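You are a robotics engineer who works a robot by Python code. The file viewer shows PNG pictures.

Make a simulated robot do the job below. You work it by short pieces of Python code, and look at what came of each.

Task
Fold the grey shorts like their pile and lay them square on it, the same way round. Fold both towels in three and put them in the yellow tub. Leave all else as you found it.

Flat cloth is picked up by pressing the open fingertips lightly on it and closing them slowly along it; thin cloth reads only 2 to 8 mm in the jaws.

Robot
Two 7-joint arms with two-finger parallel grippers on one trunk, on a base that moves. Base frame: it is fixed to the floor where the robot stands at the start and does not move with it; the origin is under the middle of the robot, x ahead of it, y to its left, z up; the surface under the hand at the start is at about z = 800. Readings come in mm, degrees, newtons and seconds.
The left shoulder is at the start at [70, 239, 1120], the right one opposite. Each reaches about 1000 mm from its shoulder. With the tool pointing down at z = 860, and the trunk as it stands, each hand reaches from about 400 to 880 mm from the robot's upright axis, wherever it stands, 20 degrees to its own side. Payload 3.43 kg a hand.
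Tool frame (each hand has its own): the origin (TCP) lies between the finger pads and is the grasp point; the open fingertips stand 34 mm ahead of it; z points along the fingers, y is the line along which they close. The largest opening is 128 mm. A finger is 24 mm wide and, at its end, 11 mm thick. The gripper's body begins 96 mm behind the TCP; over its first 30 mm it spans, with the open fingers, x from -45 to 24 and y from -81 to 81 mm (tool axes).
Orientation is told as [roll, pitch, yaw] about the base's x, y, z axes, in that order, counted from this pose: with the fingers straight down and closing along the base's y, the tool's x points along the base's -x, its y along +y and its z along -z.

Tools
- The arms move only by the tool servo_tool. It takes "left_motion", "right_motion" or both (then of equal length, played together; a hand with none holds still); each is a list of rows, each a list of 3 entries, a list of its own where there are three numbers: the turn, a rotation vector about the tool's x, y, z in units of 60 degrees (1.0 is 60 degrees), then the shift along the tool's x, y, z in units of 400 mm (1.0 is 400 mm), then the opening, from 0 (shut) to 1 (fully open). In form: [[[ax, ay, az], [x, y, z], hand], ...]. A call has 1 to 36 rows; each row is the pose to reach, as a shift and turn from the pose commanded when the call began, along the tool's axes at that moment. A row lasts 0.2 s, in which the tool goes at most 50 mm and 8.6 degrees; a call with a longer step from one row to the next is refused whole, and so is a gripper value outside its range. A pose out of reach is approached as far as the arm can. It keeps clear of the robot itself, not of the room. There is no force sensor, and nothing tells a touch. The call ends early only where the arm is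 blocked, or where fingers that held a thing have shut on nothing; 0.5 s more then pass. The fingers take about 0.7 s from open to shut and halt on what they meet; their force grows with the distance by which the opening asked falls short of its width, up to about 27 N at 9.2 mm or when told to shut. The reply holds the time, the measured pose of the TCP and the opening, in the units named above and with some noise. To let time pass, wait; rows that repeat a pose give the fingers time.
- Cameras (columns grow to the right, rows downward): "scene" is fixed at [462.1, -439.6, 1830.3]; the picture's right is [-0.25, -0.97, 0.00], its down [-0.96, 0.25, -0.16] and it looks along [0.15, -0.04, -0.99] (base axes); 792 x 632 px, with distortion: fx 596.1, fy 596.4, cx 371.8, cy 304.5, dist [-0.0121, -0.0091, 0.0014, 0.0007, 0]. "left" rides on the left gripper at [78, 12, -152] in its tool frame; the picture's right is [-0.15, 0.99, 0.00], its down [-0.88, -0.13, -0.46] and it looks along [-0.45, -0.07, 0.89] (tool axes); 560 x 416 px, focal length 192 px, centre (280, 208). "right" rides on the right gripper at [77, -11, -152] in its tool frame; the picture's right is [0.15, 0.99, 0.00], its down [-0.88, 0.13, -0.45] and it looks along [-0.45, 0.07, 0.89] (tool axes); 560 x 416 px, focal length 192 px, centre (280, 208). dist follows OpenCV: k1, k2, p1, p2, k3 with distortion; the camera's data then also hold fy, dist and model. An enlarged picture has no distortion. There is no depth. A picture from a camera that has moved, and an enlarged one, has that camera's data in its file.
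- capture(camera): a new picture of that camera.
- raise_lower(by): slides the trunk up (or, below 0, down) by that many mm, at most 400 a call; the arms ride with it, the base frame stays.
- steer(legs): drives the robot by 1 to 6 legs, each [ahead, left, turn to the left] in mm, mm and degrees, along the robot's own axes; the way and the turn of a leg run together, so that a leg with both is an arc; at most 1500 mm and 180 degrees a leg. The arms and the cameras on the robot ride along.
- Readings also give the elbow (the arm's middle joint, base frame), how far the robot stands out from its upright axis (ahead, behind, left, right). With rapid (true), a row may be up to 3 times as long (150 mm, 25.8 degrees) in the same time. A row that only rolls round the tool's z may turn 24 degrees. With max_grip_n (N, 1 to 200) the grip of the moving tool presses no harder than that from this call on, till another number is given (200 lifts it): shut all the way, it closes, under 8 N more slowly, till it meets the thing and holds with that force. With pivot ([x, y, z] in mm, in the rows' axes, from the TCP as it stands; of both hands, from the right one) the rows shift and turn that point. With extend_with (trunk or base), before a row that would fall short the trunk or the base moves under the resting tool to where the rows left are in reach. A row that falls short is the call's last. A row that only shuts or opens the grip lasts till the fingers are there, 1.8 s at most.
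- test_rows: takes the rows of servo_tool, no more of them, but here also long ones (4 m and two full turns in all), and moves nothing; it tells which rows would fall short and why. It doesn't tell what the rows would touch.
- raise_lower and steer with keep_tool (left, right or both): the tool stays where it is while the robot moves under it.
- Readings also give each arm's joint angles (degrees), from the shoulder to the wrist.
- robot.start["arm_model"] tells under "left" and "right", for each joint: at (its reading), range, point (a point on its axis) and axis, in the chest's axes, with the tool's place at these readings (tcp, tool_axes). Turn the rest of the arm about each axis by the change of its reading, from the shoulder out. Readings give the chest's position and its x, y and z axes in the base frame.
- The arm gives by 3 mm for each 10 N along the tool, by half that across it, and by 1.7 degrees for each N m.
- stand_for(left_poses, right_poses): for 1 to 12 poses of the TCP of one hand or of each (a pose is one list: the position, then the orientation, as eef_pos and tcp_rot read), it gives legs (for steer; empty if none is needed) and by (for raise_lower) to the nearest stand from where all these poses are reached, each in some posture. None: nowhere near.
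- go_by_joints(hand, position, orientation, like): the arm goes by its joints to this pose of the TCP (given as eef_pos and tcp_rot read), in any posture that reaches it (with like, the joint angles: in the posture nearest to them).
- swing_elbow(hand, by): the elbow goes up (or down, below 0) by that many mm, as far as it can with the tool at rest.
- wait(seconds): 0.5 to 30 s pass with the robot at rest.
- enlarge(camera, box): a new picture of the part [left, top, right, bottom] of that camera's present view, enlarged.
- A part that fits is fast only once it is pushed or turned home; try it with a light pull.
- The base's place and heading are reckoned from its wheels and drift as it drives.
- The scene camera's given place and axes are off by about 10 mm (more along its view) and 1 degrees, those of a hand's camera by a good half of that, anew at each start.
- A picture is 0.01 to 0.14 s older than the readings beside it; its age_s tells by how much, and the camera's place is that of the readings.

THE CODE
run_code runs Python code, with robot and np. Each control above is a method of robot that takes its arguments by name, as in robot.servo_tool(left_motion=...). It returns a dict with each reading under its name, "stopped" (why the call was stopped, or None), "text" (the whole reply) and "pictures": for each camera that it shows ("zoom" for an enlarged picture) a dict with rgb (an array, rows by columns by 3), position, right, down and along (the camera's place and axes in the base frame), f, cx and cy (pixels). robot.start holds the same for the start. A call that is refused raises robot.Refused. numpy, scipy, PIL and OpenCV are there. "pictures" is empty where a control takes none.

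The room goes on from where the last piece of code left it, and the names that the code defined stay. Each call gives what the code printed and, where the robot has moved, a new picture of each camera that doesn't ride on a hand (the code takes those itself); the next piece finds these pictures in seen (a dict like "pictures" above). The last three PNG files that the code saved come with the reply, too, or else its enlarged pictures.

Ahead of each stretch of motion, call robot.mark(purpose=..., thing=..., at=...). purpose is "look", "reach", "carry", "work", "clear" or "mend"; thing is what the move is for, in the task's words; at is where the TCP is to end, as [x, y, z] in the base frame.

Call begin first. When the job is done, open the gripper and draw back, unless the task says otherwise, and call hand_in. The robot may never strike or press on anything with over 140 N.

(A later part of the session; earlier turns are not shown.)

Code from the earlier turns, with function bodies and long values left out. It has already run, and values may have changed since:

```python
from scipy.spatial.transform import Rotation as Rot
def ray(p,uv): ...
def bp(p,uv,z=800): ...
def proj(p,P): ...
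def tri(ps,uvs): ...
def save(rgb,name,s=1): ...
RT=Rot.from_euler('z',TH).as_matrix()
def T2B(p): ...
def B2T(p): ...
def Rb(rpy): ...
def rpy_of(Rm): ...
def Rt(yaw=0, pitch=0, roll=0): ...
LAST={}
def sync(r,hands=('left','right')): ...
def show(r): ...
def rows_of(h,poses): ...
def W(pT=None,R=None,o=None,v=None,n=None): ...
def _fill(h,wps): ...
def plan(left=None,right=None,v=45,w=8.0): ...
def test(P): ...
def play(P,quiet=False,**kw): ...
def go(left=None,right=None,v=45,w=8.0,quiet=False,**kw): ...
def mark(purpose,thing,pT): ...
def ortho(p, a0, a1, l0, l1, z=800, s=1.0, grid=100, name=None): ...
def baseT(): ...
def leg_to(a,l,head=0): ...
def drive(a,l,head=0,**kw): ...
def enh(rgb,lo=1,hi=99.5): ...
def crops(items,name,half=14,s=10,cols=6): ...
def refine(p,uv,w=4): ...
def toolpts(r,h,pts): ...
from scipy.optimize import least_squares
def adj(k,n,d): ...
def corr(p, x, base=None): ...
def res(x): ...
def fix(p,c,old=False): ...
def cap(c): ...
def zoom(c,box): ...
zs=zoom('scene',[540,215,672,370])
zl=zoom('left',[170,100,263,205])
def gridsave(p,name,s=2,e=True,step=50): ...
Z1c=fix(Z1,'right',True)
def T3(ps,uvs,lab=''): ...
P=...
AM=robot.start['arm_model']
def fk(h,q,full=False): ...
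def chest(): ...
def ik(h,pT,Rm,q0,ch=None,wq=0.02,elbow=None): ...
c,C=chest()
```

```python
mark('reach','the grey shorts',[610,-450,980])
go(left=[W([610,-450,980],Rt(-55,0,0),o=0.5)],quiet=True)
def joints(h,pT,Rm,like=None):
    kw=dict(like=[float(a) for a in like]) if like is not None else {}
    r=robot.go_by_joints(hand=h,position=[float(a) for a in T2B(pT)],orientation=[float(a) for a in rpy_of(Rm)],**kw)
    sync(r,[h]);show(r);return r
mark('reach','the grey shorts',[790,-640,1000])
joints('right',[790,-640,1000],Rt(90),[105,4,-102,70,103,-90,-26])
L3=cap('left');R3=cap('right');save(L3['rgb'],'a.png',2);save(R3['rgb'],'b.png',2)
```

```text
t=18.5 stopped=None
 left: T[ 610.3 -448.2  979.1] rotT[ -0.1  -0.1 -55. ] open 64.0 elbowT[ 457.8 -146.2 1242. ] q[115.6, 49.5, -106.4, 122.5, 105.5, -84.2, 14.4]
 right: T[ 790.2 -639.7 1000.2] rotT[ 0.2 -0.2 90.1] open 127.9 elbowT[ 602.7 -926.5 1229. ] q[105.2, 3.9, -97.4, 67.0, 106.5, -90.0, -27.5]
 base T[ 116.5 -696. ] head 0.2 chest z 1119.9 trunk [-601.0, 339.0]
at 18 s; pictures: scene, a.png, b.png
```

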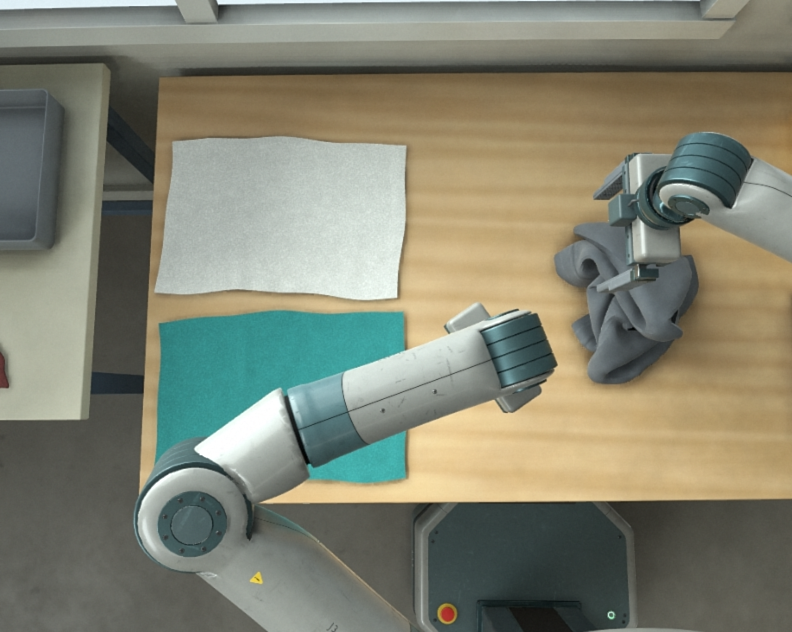

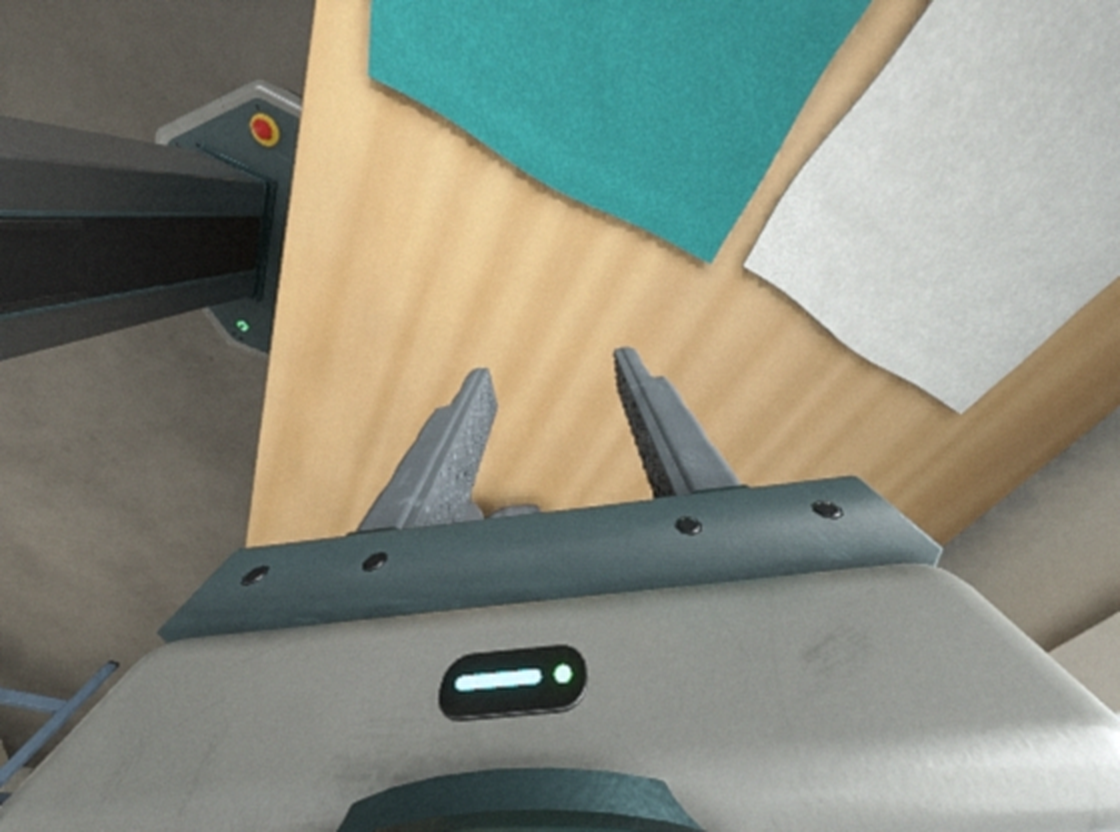

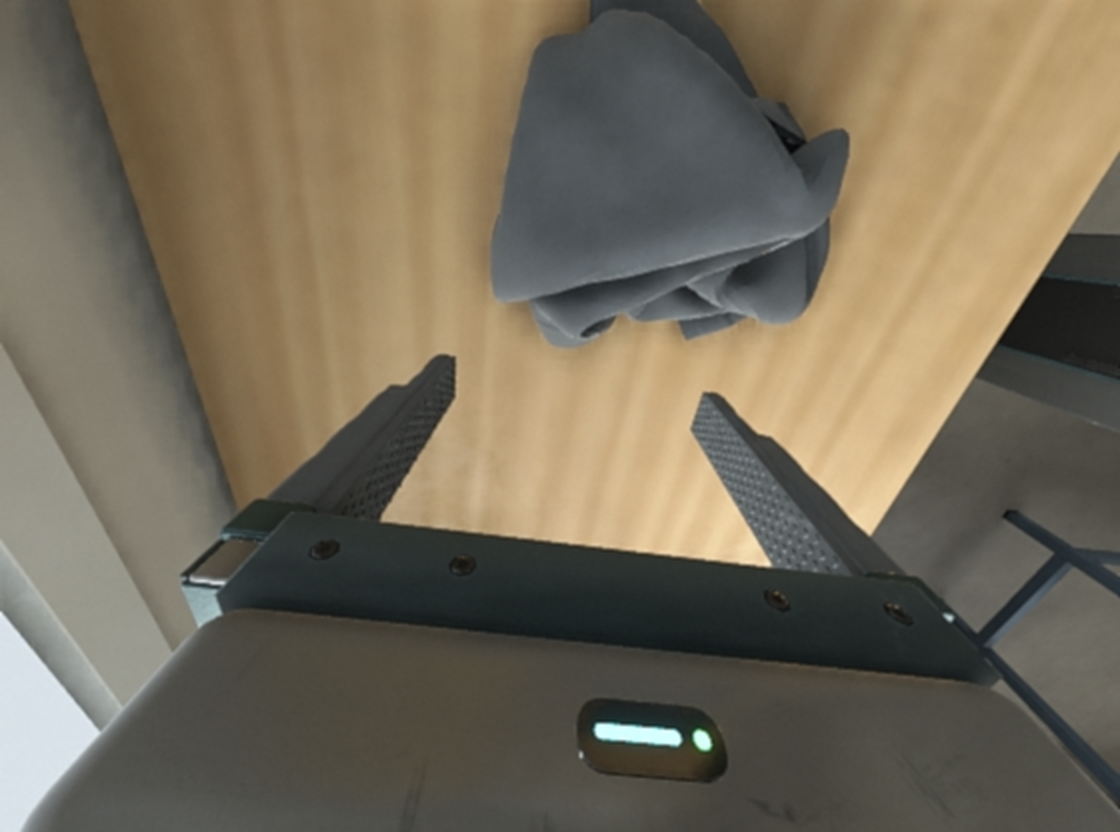

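```python
print('B from R3',B2T(bp(R3,(344,169),810)[0]))
mark('reach','the grey shorts',[791,-633,834])
go(right=[W([791,-631,880],Rt(90),o=0.62),W([791,-633,834],v=20)],quiet=True)
print(B2T(LAST['right_eef_pos']))
go(right=[W(o=0.0,n=8),W(n=1)])
R4=zoom('right',[200,100,380,260]);save(enh(R4['rgb']),'a.png',2)
z=zoom('scene',[520,200,720,400]);save(enh(z['rgb']),'b.png',1.5)
```

```text
B from R3 [ 685.5 -643.3  810. ]
[ 790.8 -633.2  835.7]
t=32.9 stopped=None
 left: T[ 610.1 -448.2  979.3] rotT[ -0.1  -0.1 -55. ] open 64.0 elbowT[ 457.8 -146.2 1243. ] q[115.5, 49.5, -106.4, 122.5, 105.4, -84.1, 14.3]
 right: T[ 790.9 -633.5  835.7] rotT[-0.1  0.1 90. ] open 7.8 elbowT[ 616.5 -919.9 1138. ] q[93.3, 2.9, -104.0, 68.6, 97.9, -78.3, -25.1]
 base T[ 116.5 -696. ] head 0.2 chest z 1120.6 trunk [-601.0, 339.0]
at 33 s; pictures: scene, a.png, b.png
```

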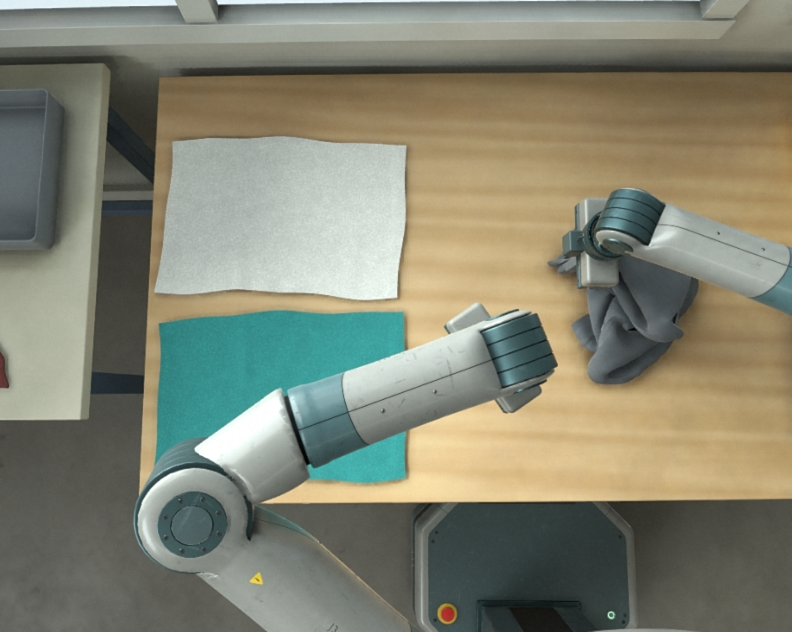

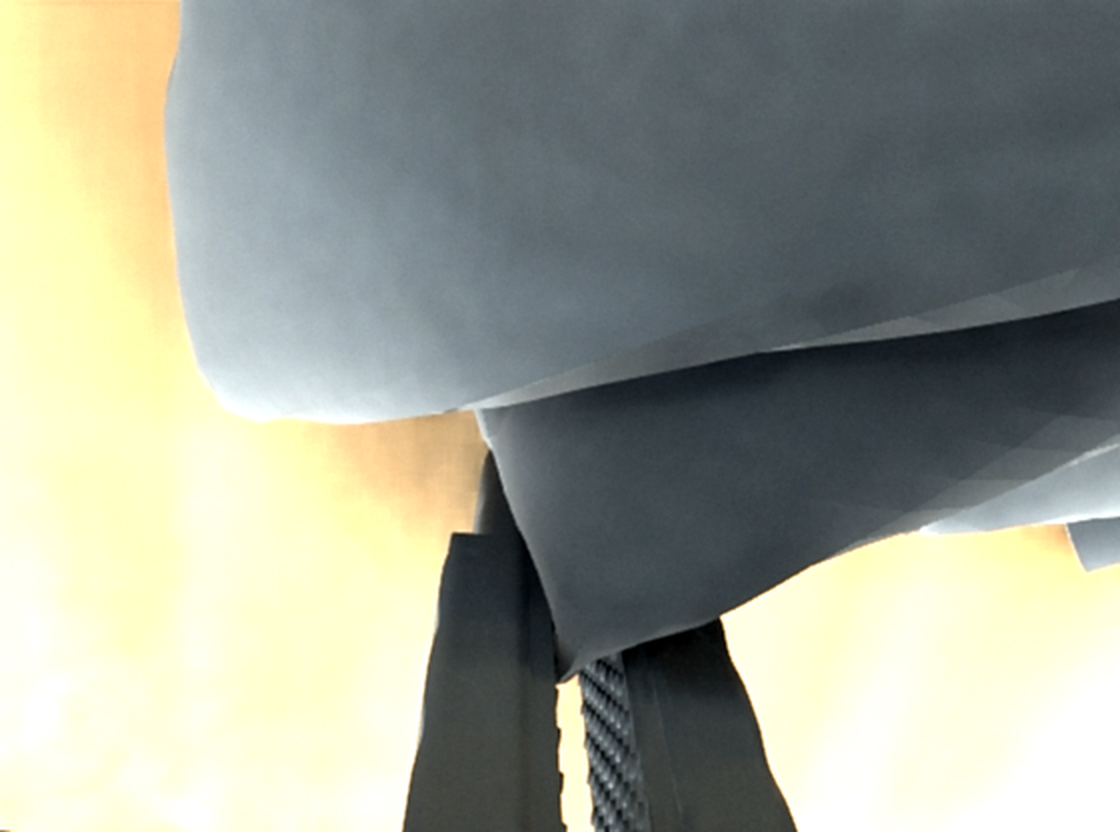

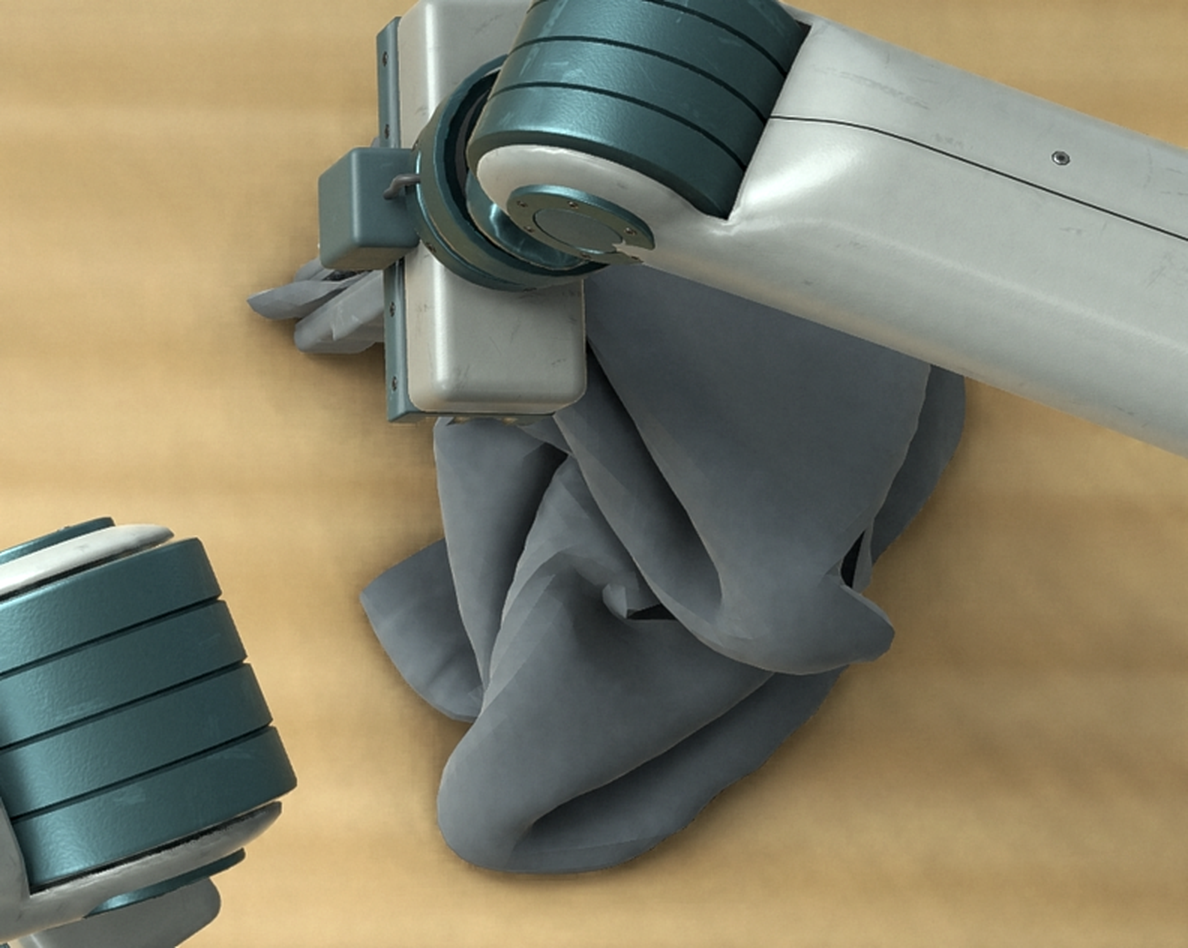

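```python
mark('work','the grey shorts',[860,-750,930])
go(right=[W([815,-640,890],Rt(82)),W([860,-750,930],Rt(55))],left=[W([625,-510,965]),W([650,-610,925])],v=35)
L5=zoom('left',[180,90,380,260]);gridsave(L5,'a.png',2)
S5=zoom('scene',[520,200,720,400]);gridsave(S5,'b.png',1.5)
```

```text
t=35.4 stopped=None
 left: T[ 651.3 -610.7  924.3] rotT[ -0.1   0.  -55.1] open 64.0 elbowT[ 564.2 -289.4 1232. ] q[107.5, 26.2, -105.9, 111.6, 101.8, -77.0, 26.4]
 right: T[ 859.8 -750.5  930.3] rotT[-0.1  0.2 55.1] open 7.4 elbowT[ 608.4 -981.7 1188. ] q[100.1, 11.3, -102.5, 61.2, 103.4, -85.7, -6.3]
 base T[ 116.5 -696. ] head 0.2 chest z 1119.7 trunk [-601.0, 339.0]
at 35 s; pictures: scene, a.png, b.png
```

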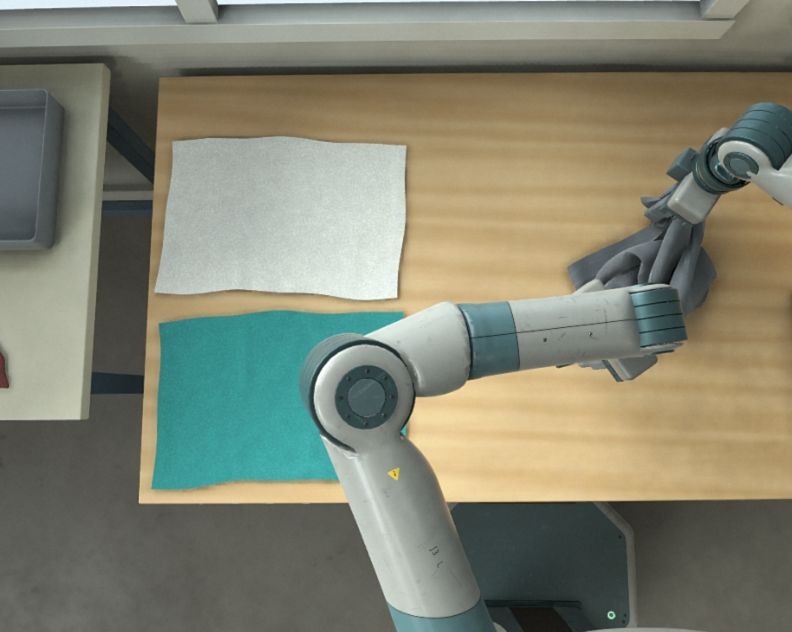

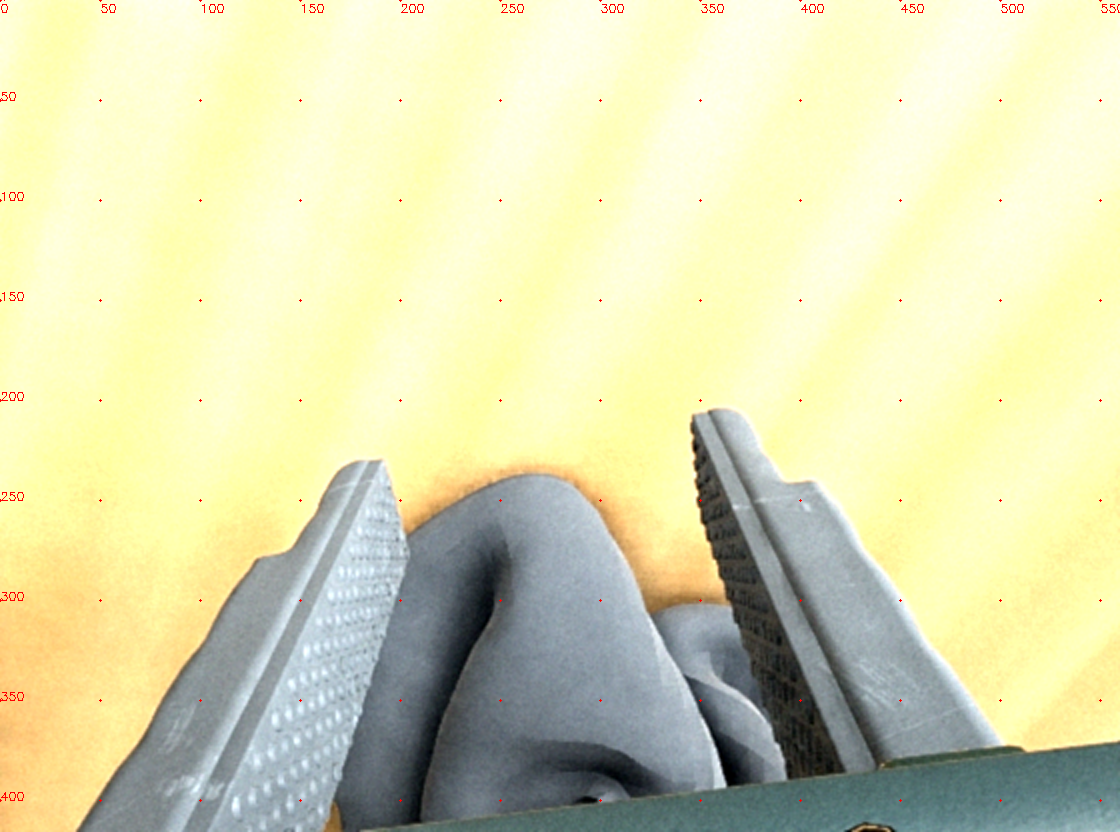

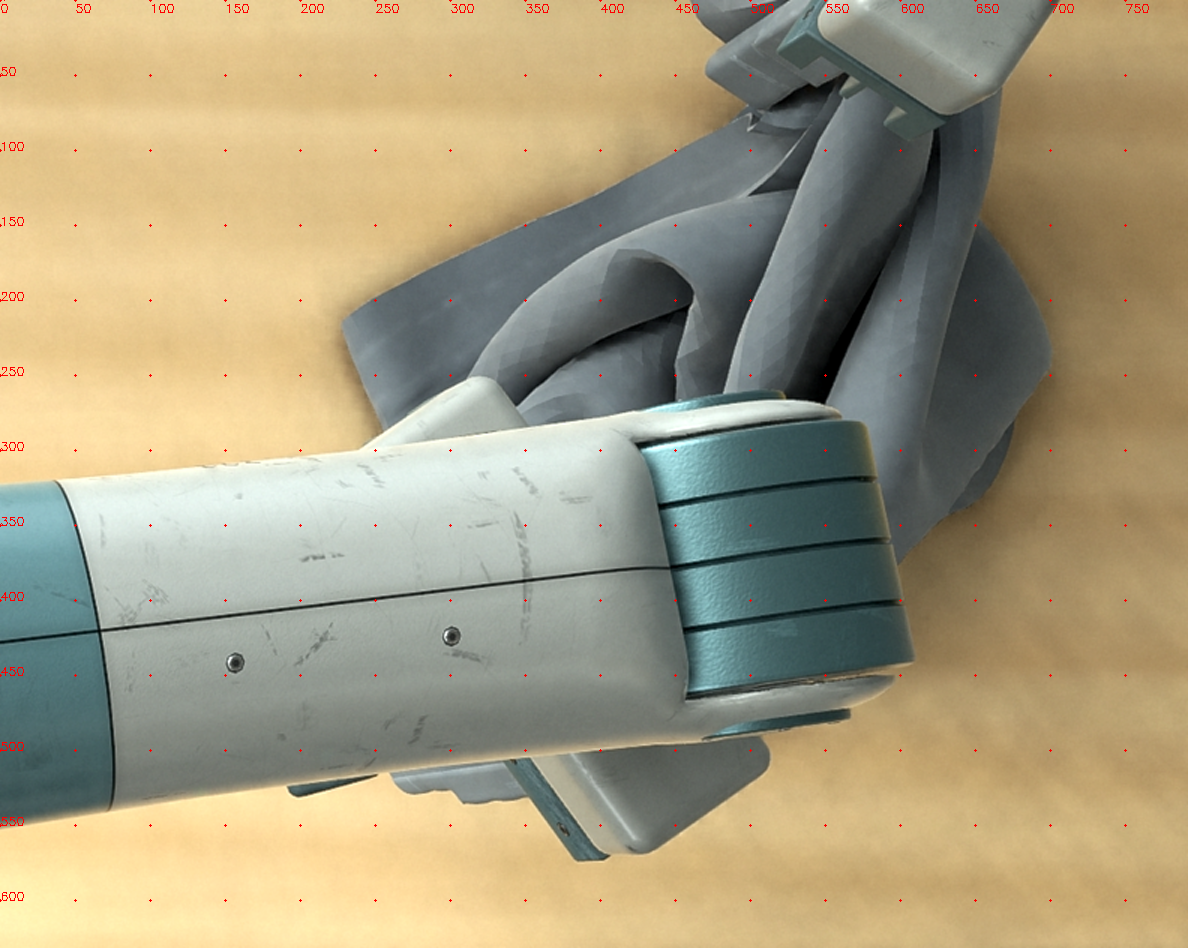

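```python
R5=cap('right');save(enh(R5['rgb']),'a.png',2)
S6=zoom('scene',[555,170,725,300]);gridsave(S6,'b.png',1.5)
Z=zoom('right',[230,60,500,270]);gridsave(Z,'c.png',2)
print(B2T(bp(S5,[(228,215),(255,285),(500,75)],806)))
```

```text
[[ 787.2 -638.7  806. ]
 [ 748.3 -652.2  806. ]
 [ 869.  -792.3  806. ]]
at 35 s; pictures: a.png, b.png, c.png
```

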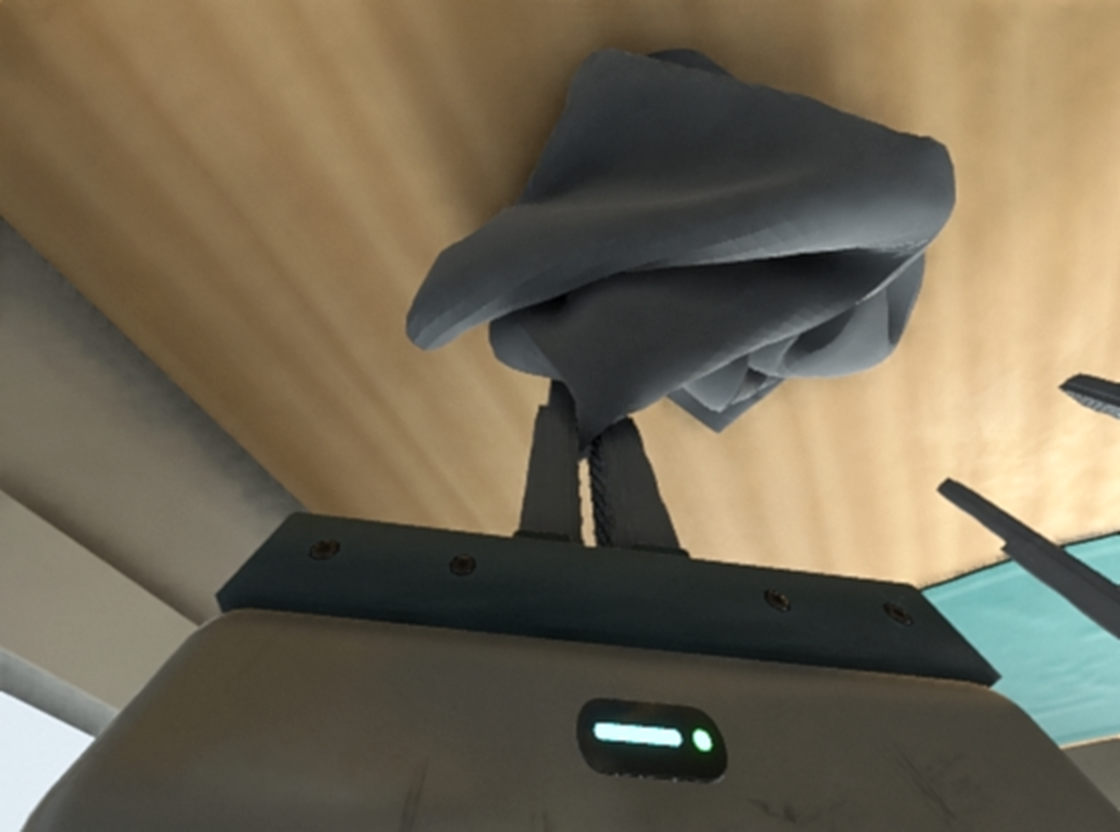

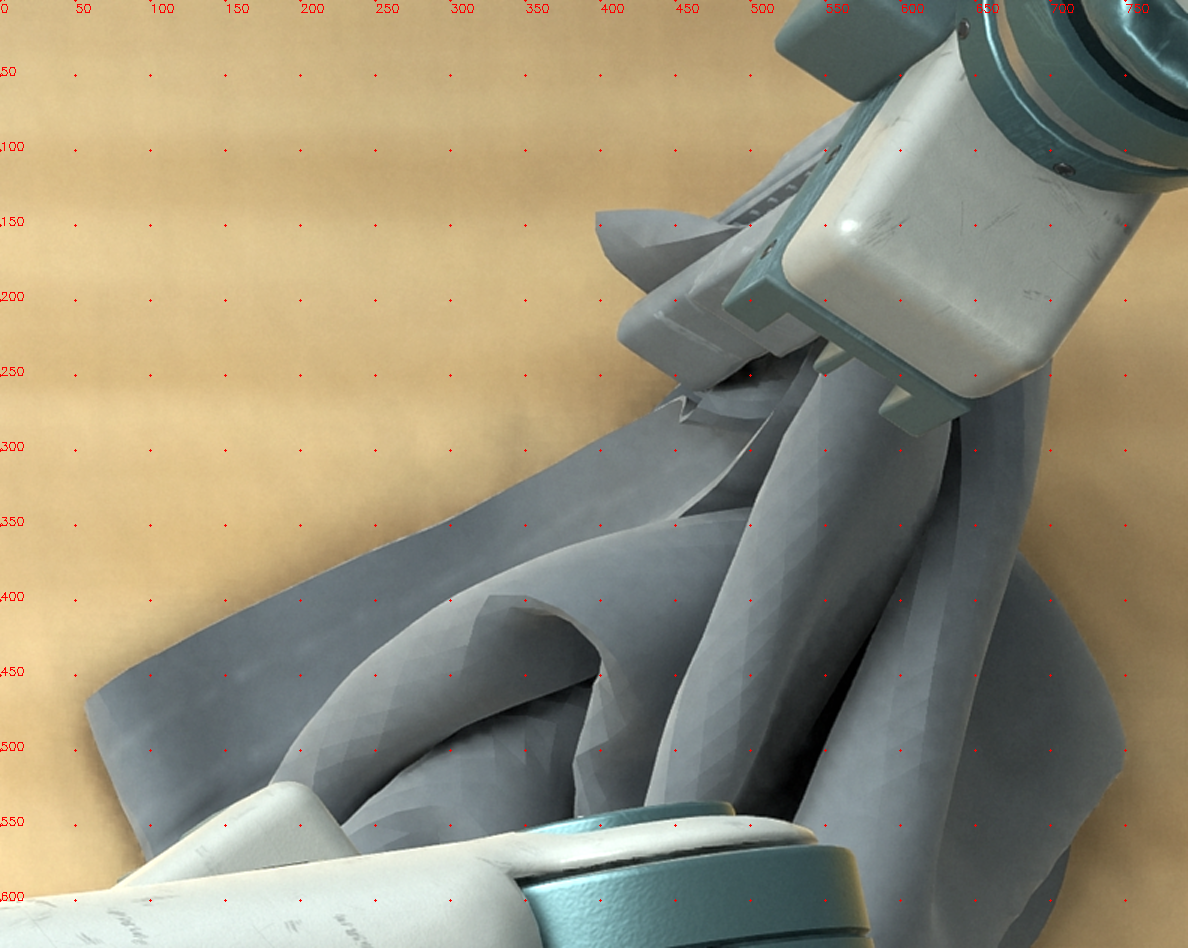

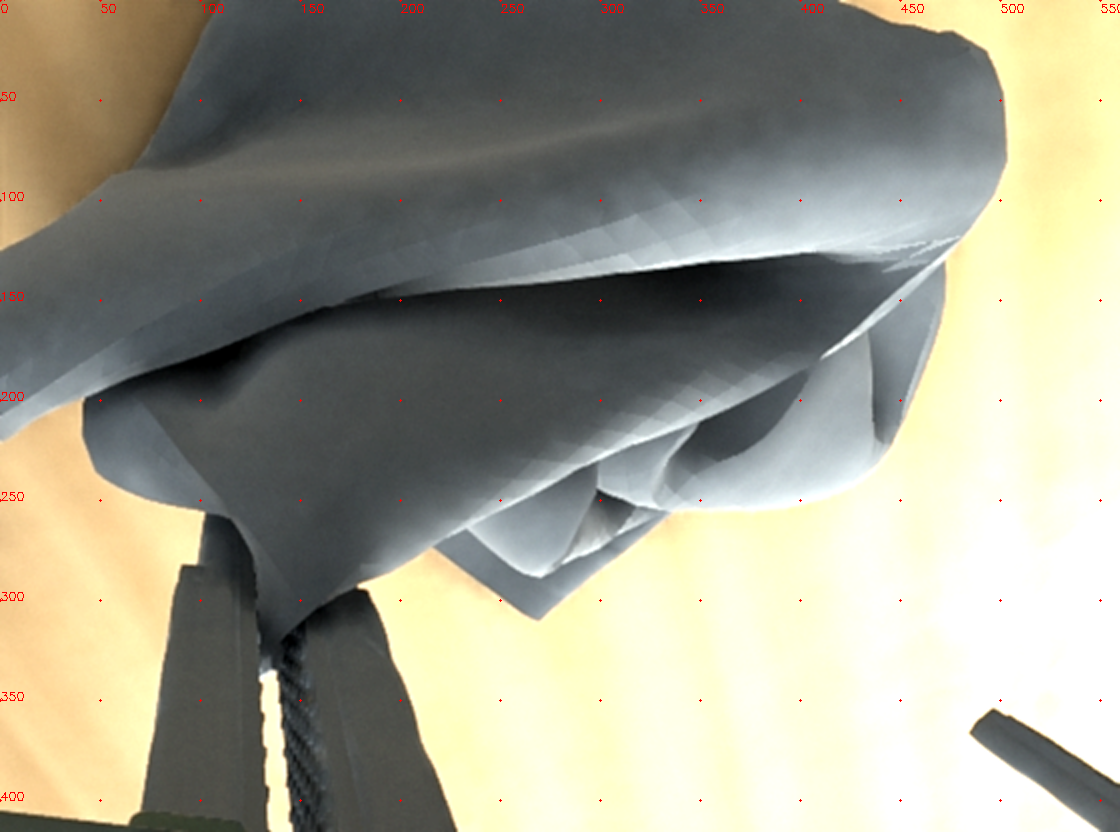

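```python
T3([S6,Z],[(57,468),(269,309)],'B')
mark('reach','the grey shorts',[775,-660,920])
P=plan(right=[W([880,-830,905],Rt(35)),W([885,-865,885],Rt(28))],left=[W([700,-620,925],Rt(-10)),W([772,-655,915],Rt(28))],v=35,w=8.5)
test(P);play(P)
L6=zoom('left',[180,110,380,260]);gridsave(L6,'a.png',2)
S6=zoom('scene',[520,160,760,380]);gridsave(S6,'b.png',1.5)
```

```text
B [ 786.5 -637.3  810.1] [array([-0.1, -0.2]), array([ 0.1, -0.1])]
11 rows: every row is in reach
t=38.8 stopped=None
 left: T[ 772.5 -655.4  914.3] rotT[ 0.   0.  27.8] open 64.0 elbowT[ 592.1 -375.2 1228. ] q[106.4, 14.2, -111.2, 83.3, 108.1, -75.4, 91.3]
 right: T[ 884.7 -866.2  885.7] rotT[-0.1 -0.1 28. ] open 7.4 elbowT[  597.7 -1049.4  1166. ] q[97.7, 20.5, -106.3, 60.7, 102.7, -81.5, 10.8]
 base T[ 116.5 -696. ] head 0.2 chest z 1119.8 trunk [-601.0, 339.0]
at 39 s; pictures: scene, a.png, b.png
```

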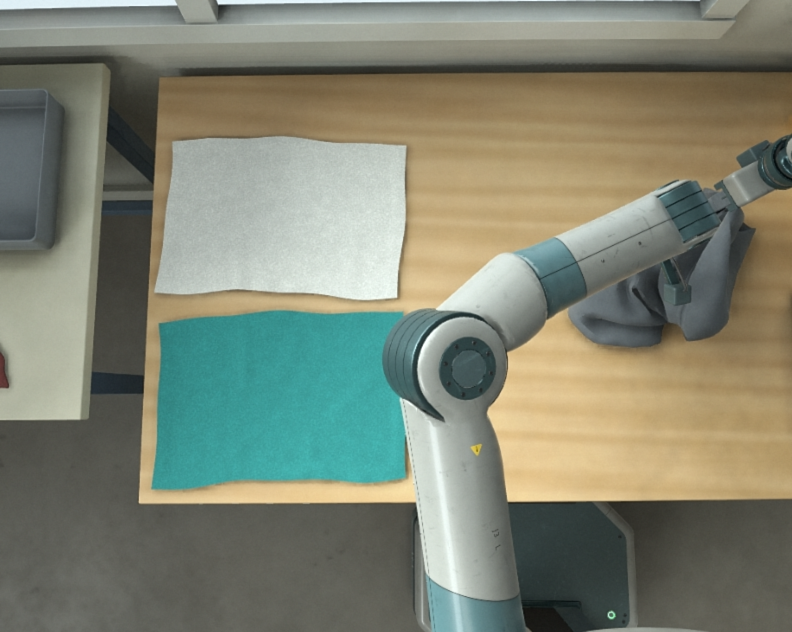

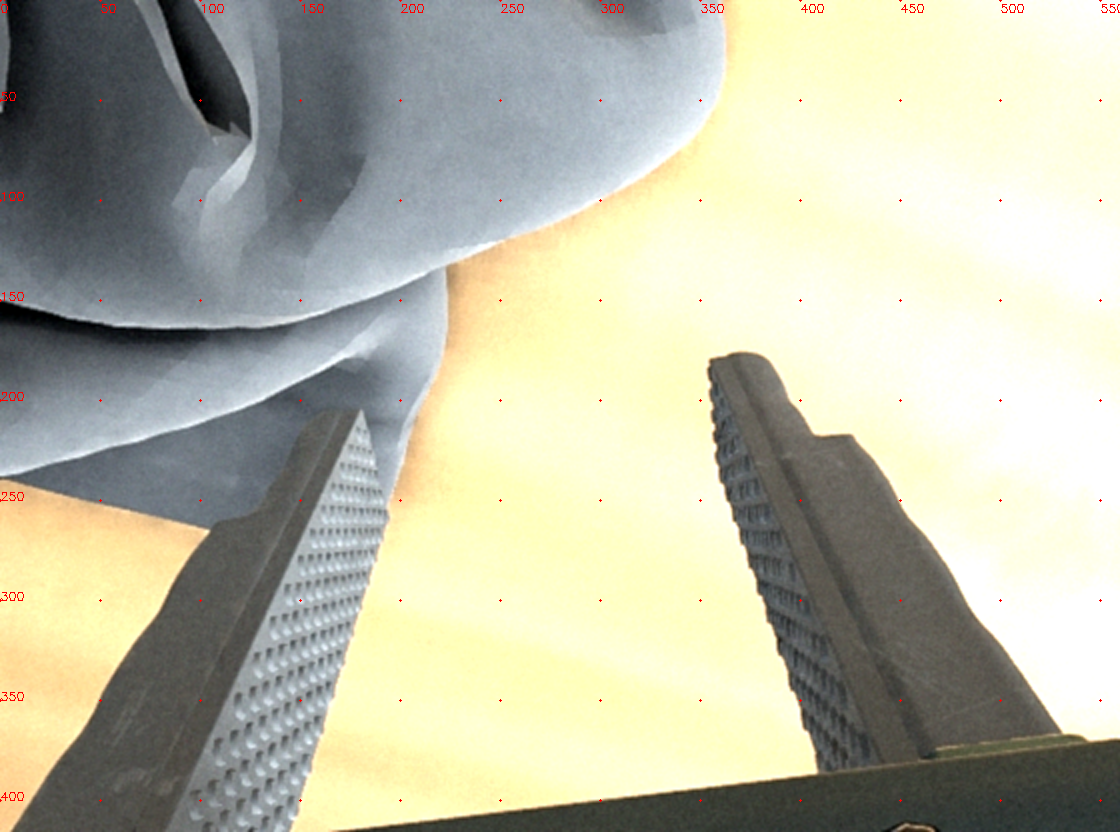

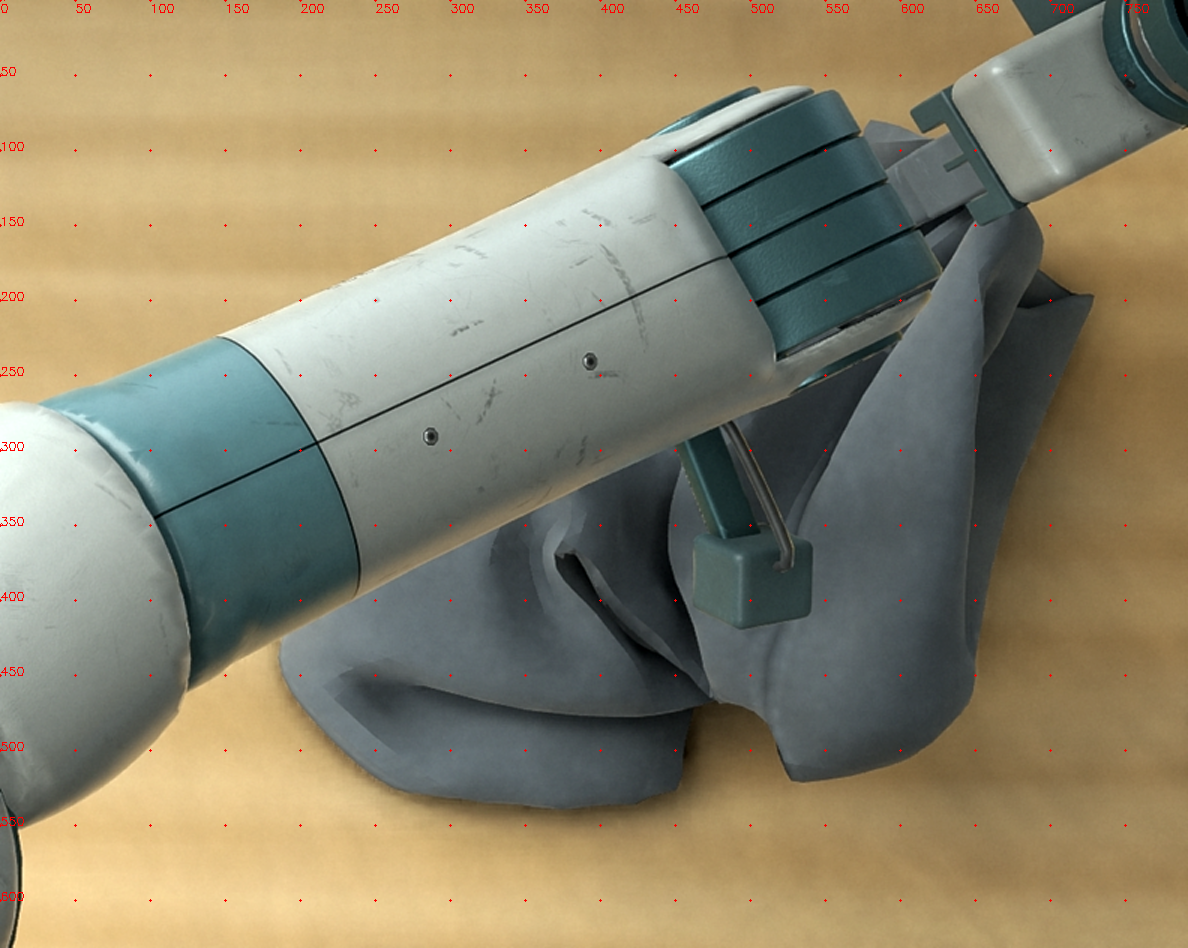

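```python
print(B2T(bp(L6,[(0,238),(105,264),(185,284),(194,255),(210,195),(222,170),(160,200)],809)))
print('fold',B2T(bp(L6,[(0,238),(100,208),(180,170)],835)))
Z=cap('right');save(enh(Z['rgb']),'a.png',2)
Z=cap('left');save(enh(Z['rgb']),'b.png',2)
```

```text
[[ 856.4 -779.5  809. ]
 [ 853.3 -724.   809. ]
 [ 851.  -679.9  809. ]
 [ 832.2 -679.8  809. ]
 [ 796.7 -680.9  809. ]
 [ 782.2 -678.9  809. ]
 [ 807.7 -704.4  809. ]]
fold [[ 840.9 -769.2  835. ]
 [ 810.  -727.   835. ]
 [ 780.2 -696.5  835. ]]
at 39 s; pictures: a.png, b.png
```

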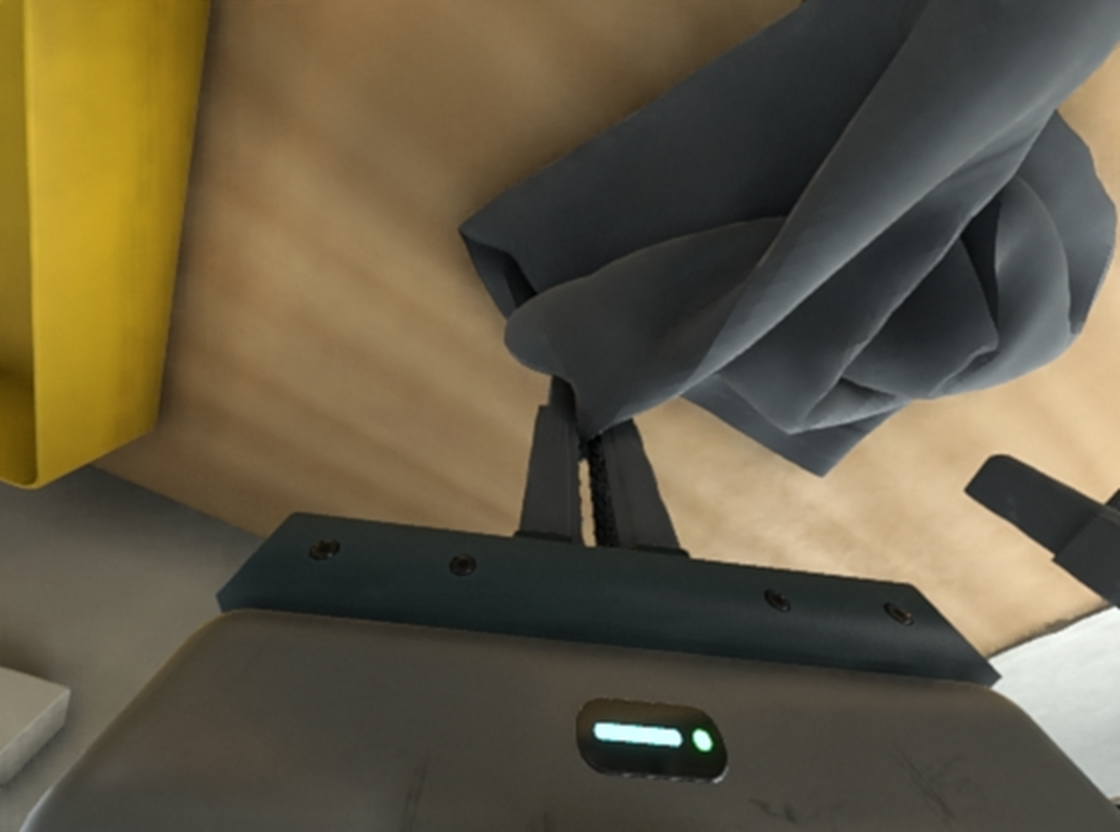

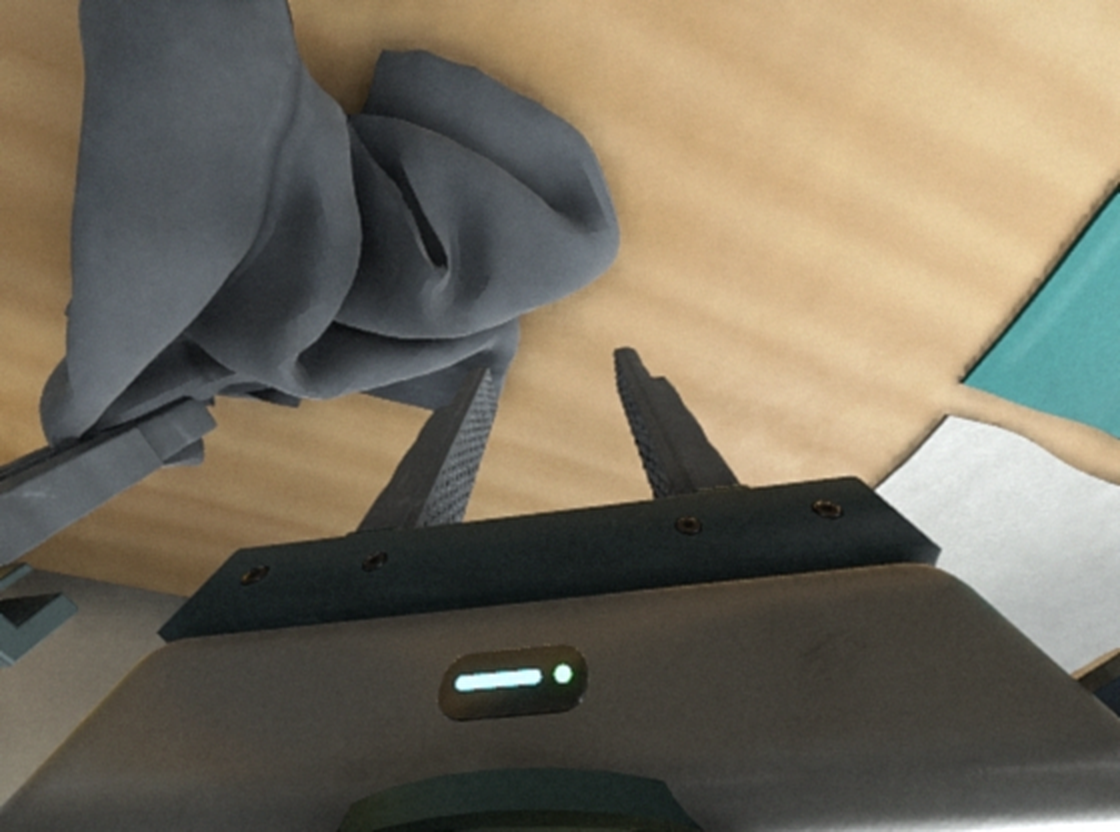

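```python
def tipW(tip,R,o=None,v=None,n=None):  # waypoint given by the fingertips' place (table frame)
    return W(np.array(tip,float)-34*(RT.T@R[:,2]),R,o,v,n)
mark('reach','the grey shorts',[837,-702,835])
P=plan(right=[tipW([885,-866,852],Rt(28,0,22)),W()],left=[W([830,-693,890],Rt(4),o=0.5),W([837,-702,834.5],v=20)],v=35)
test(P);play(P,quiet=True);print(B2T(LAST['left_eef_pos']))
L7=zoom('left',[180,110,380,260]);gridsave(L7,'a.png',2)
```

```text
6 rows: every row is in reach
[ 837.7 -703.   836.9]
at 41 s; pictures: scene, a.png
```

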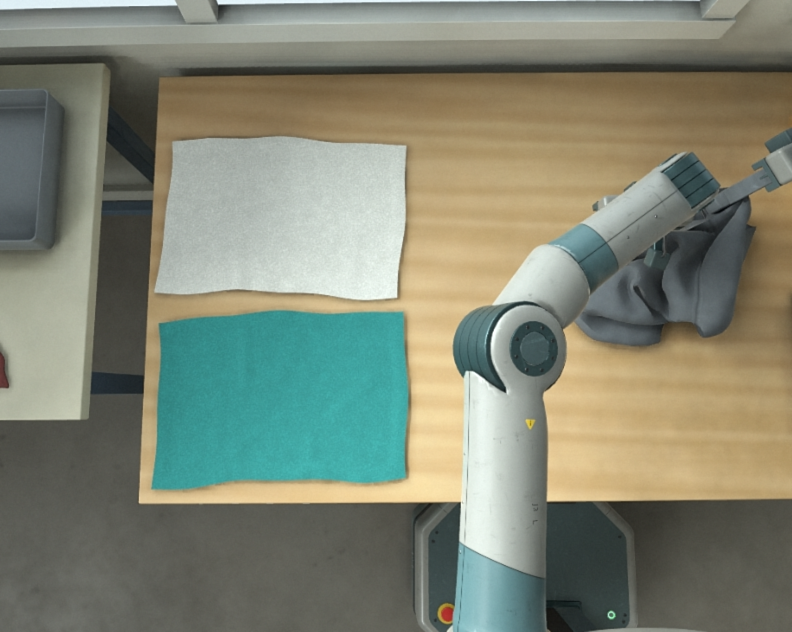

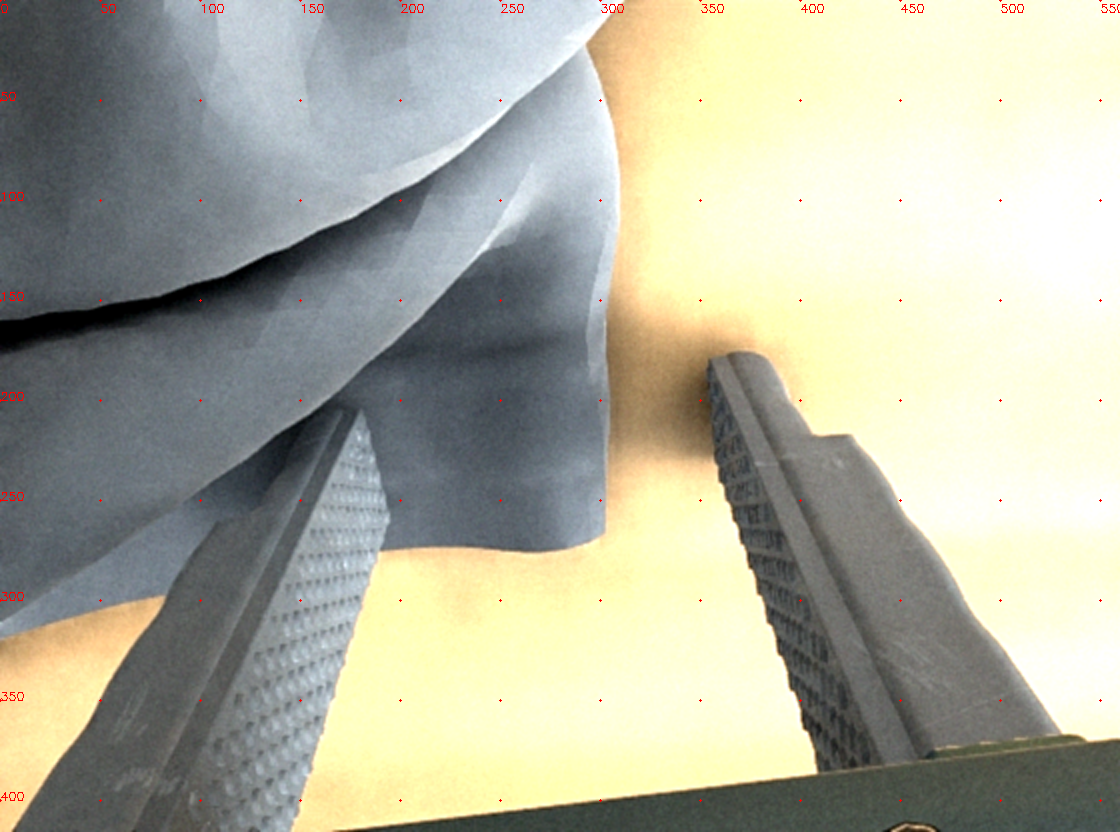

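```python
go(left=[W(o=0.0,n=4)],quiet=True);print(LAST['left_opening'])
mark('work','the grey shorts',[760,-610,1000])
P=plan(left=[W([815,-675,900],Rt(2,0,-5)),W([760,-610,1000],Rt(0,0,-12))],right=[W([850,-855,930],Rt(18,0,18)),W([760,-810,1000],Rt(0,0,12))],v=35)
test(P);play(P)
save(enh(cap('left')['rgb']),'a.png',2);save(enh(cap('right')['rgb']),'b.png',2)
S6=zoom('scene',[520,160,790,400]);gridsave(S6,'c.png',1.5)
```

```text
8.2
7 rows: every row is in reach
t=50.0 stopped=None
 left: T[ 760.7 -609.3  999.5] rotT[-12.    0.1  -0. ] open 4.3 elbowT[ 559.9 -284.4 1241. ] q[108.6, 27.1, -101.8, 89.6, 112.6, -76.7, 59.1]
 right: T[ 759.7 -810.6 1000. ] rotT[11.9  0.   0.1] open 7.0 elbowT[  549.9 -1129.6  1238. ] q[108.9, 31.9, -101.9, 91.9, 112.0, -77.7, 57.5]
 base T[ 116.5 -696. ] head 0.2 chest z 1120.6 trunk [-601.0, 339.0]
at 50 s; pictures: scene, a.png, b.png, c.png
```

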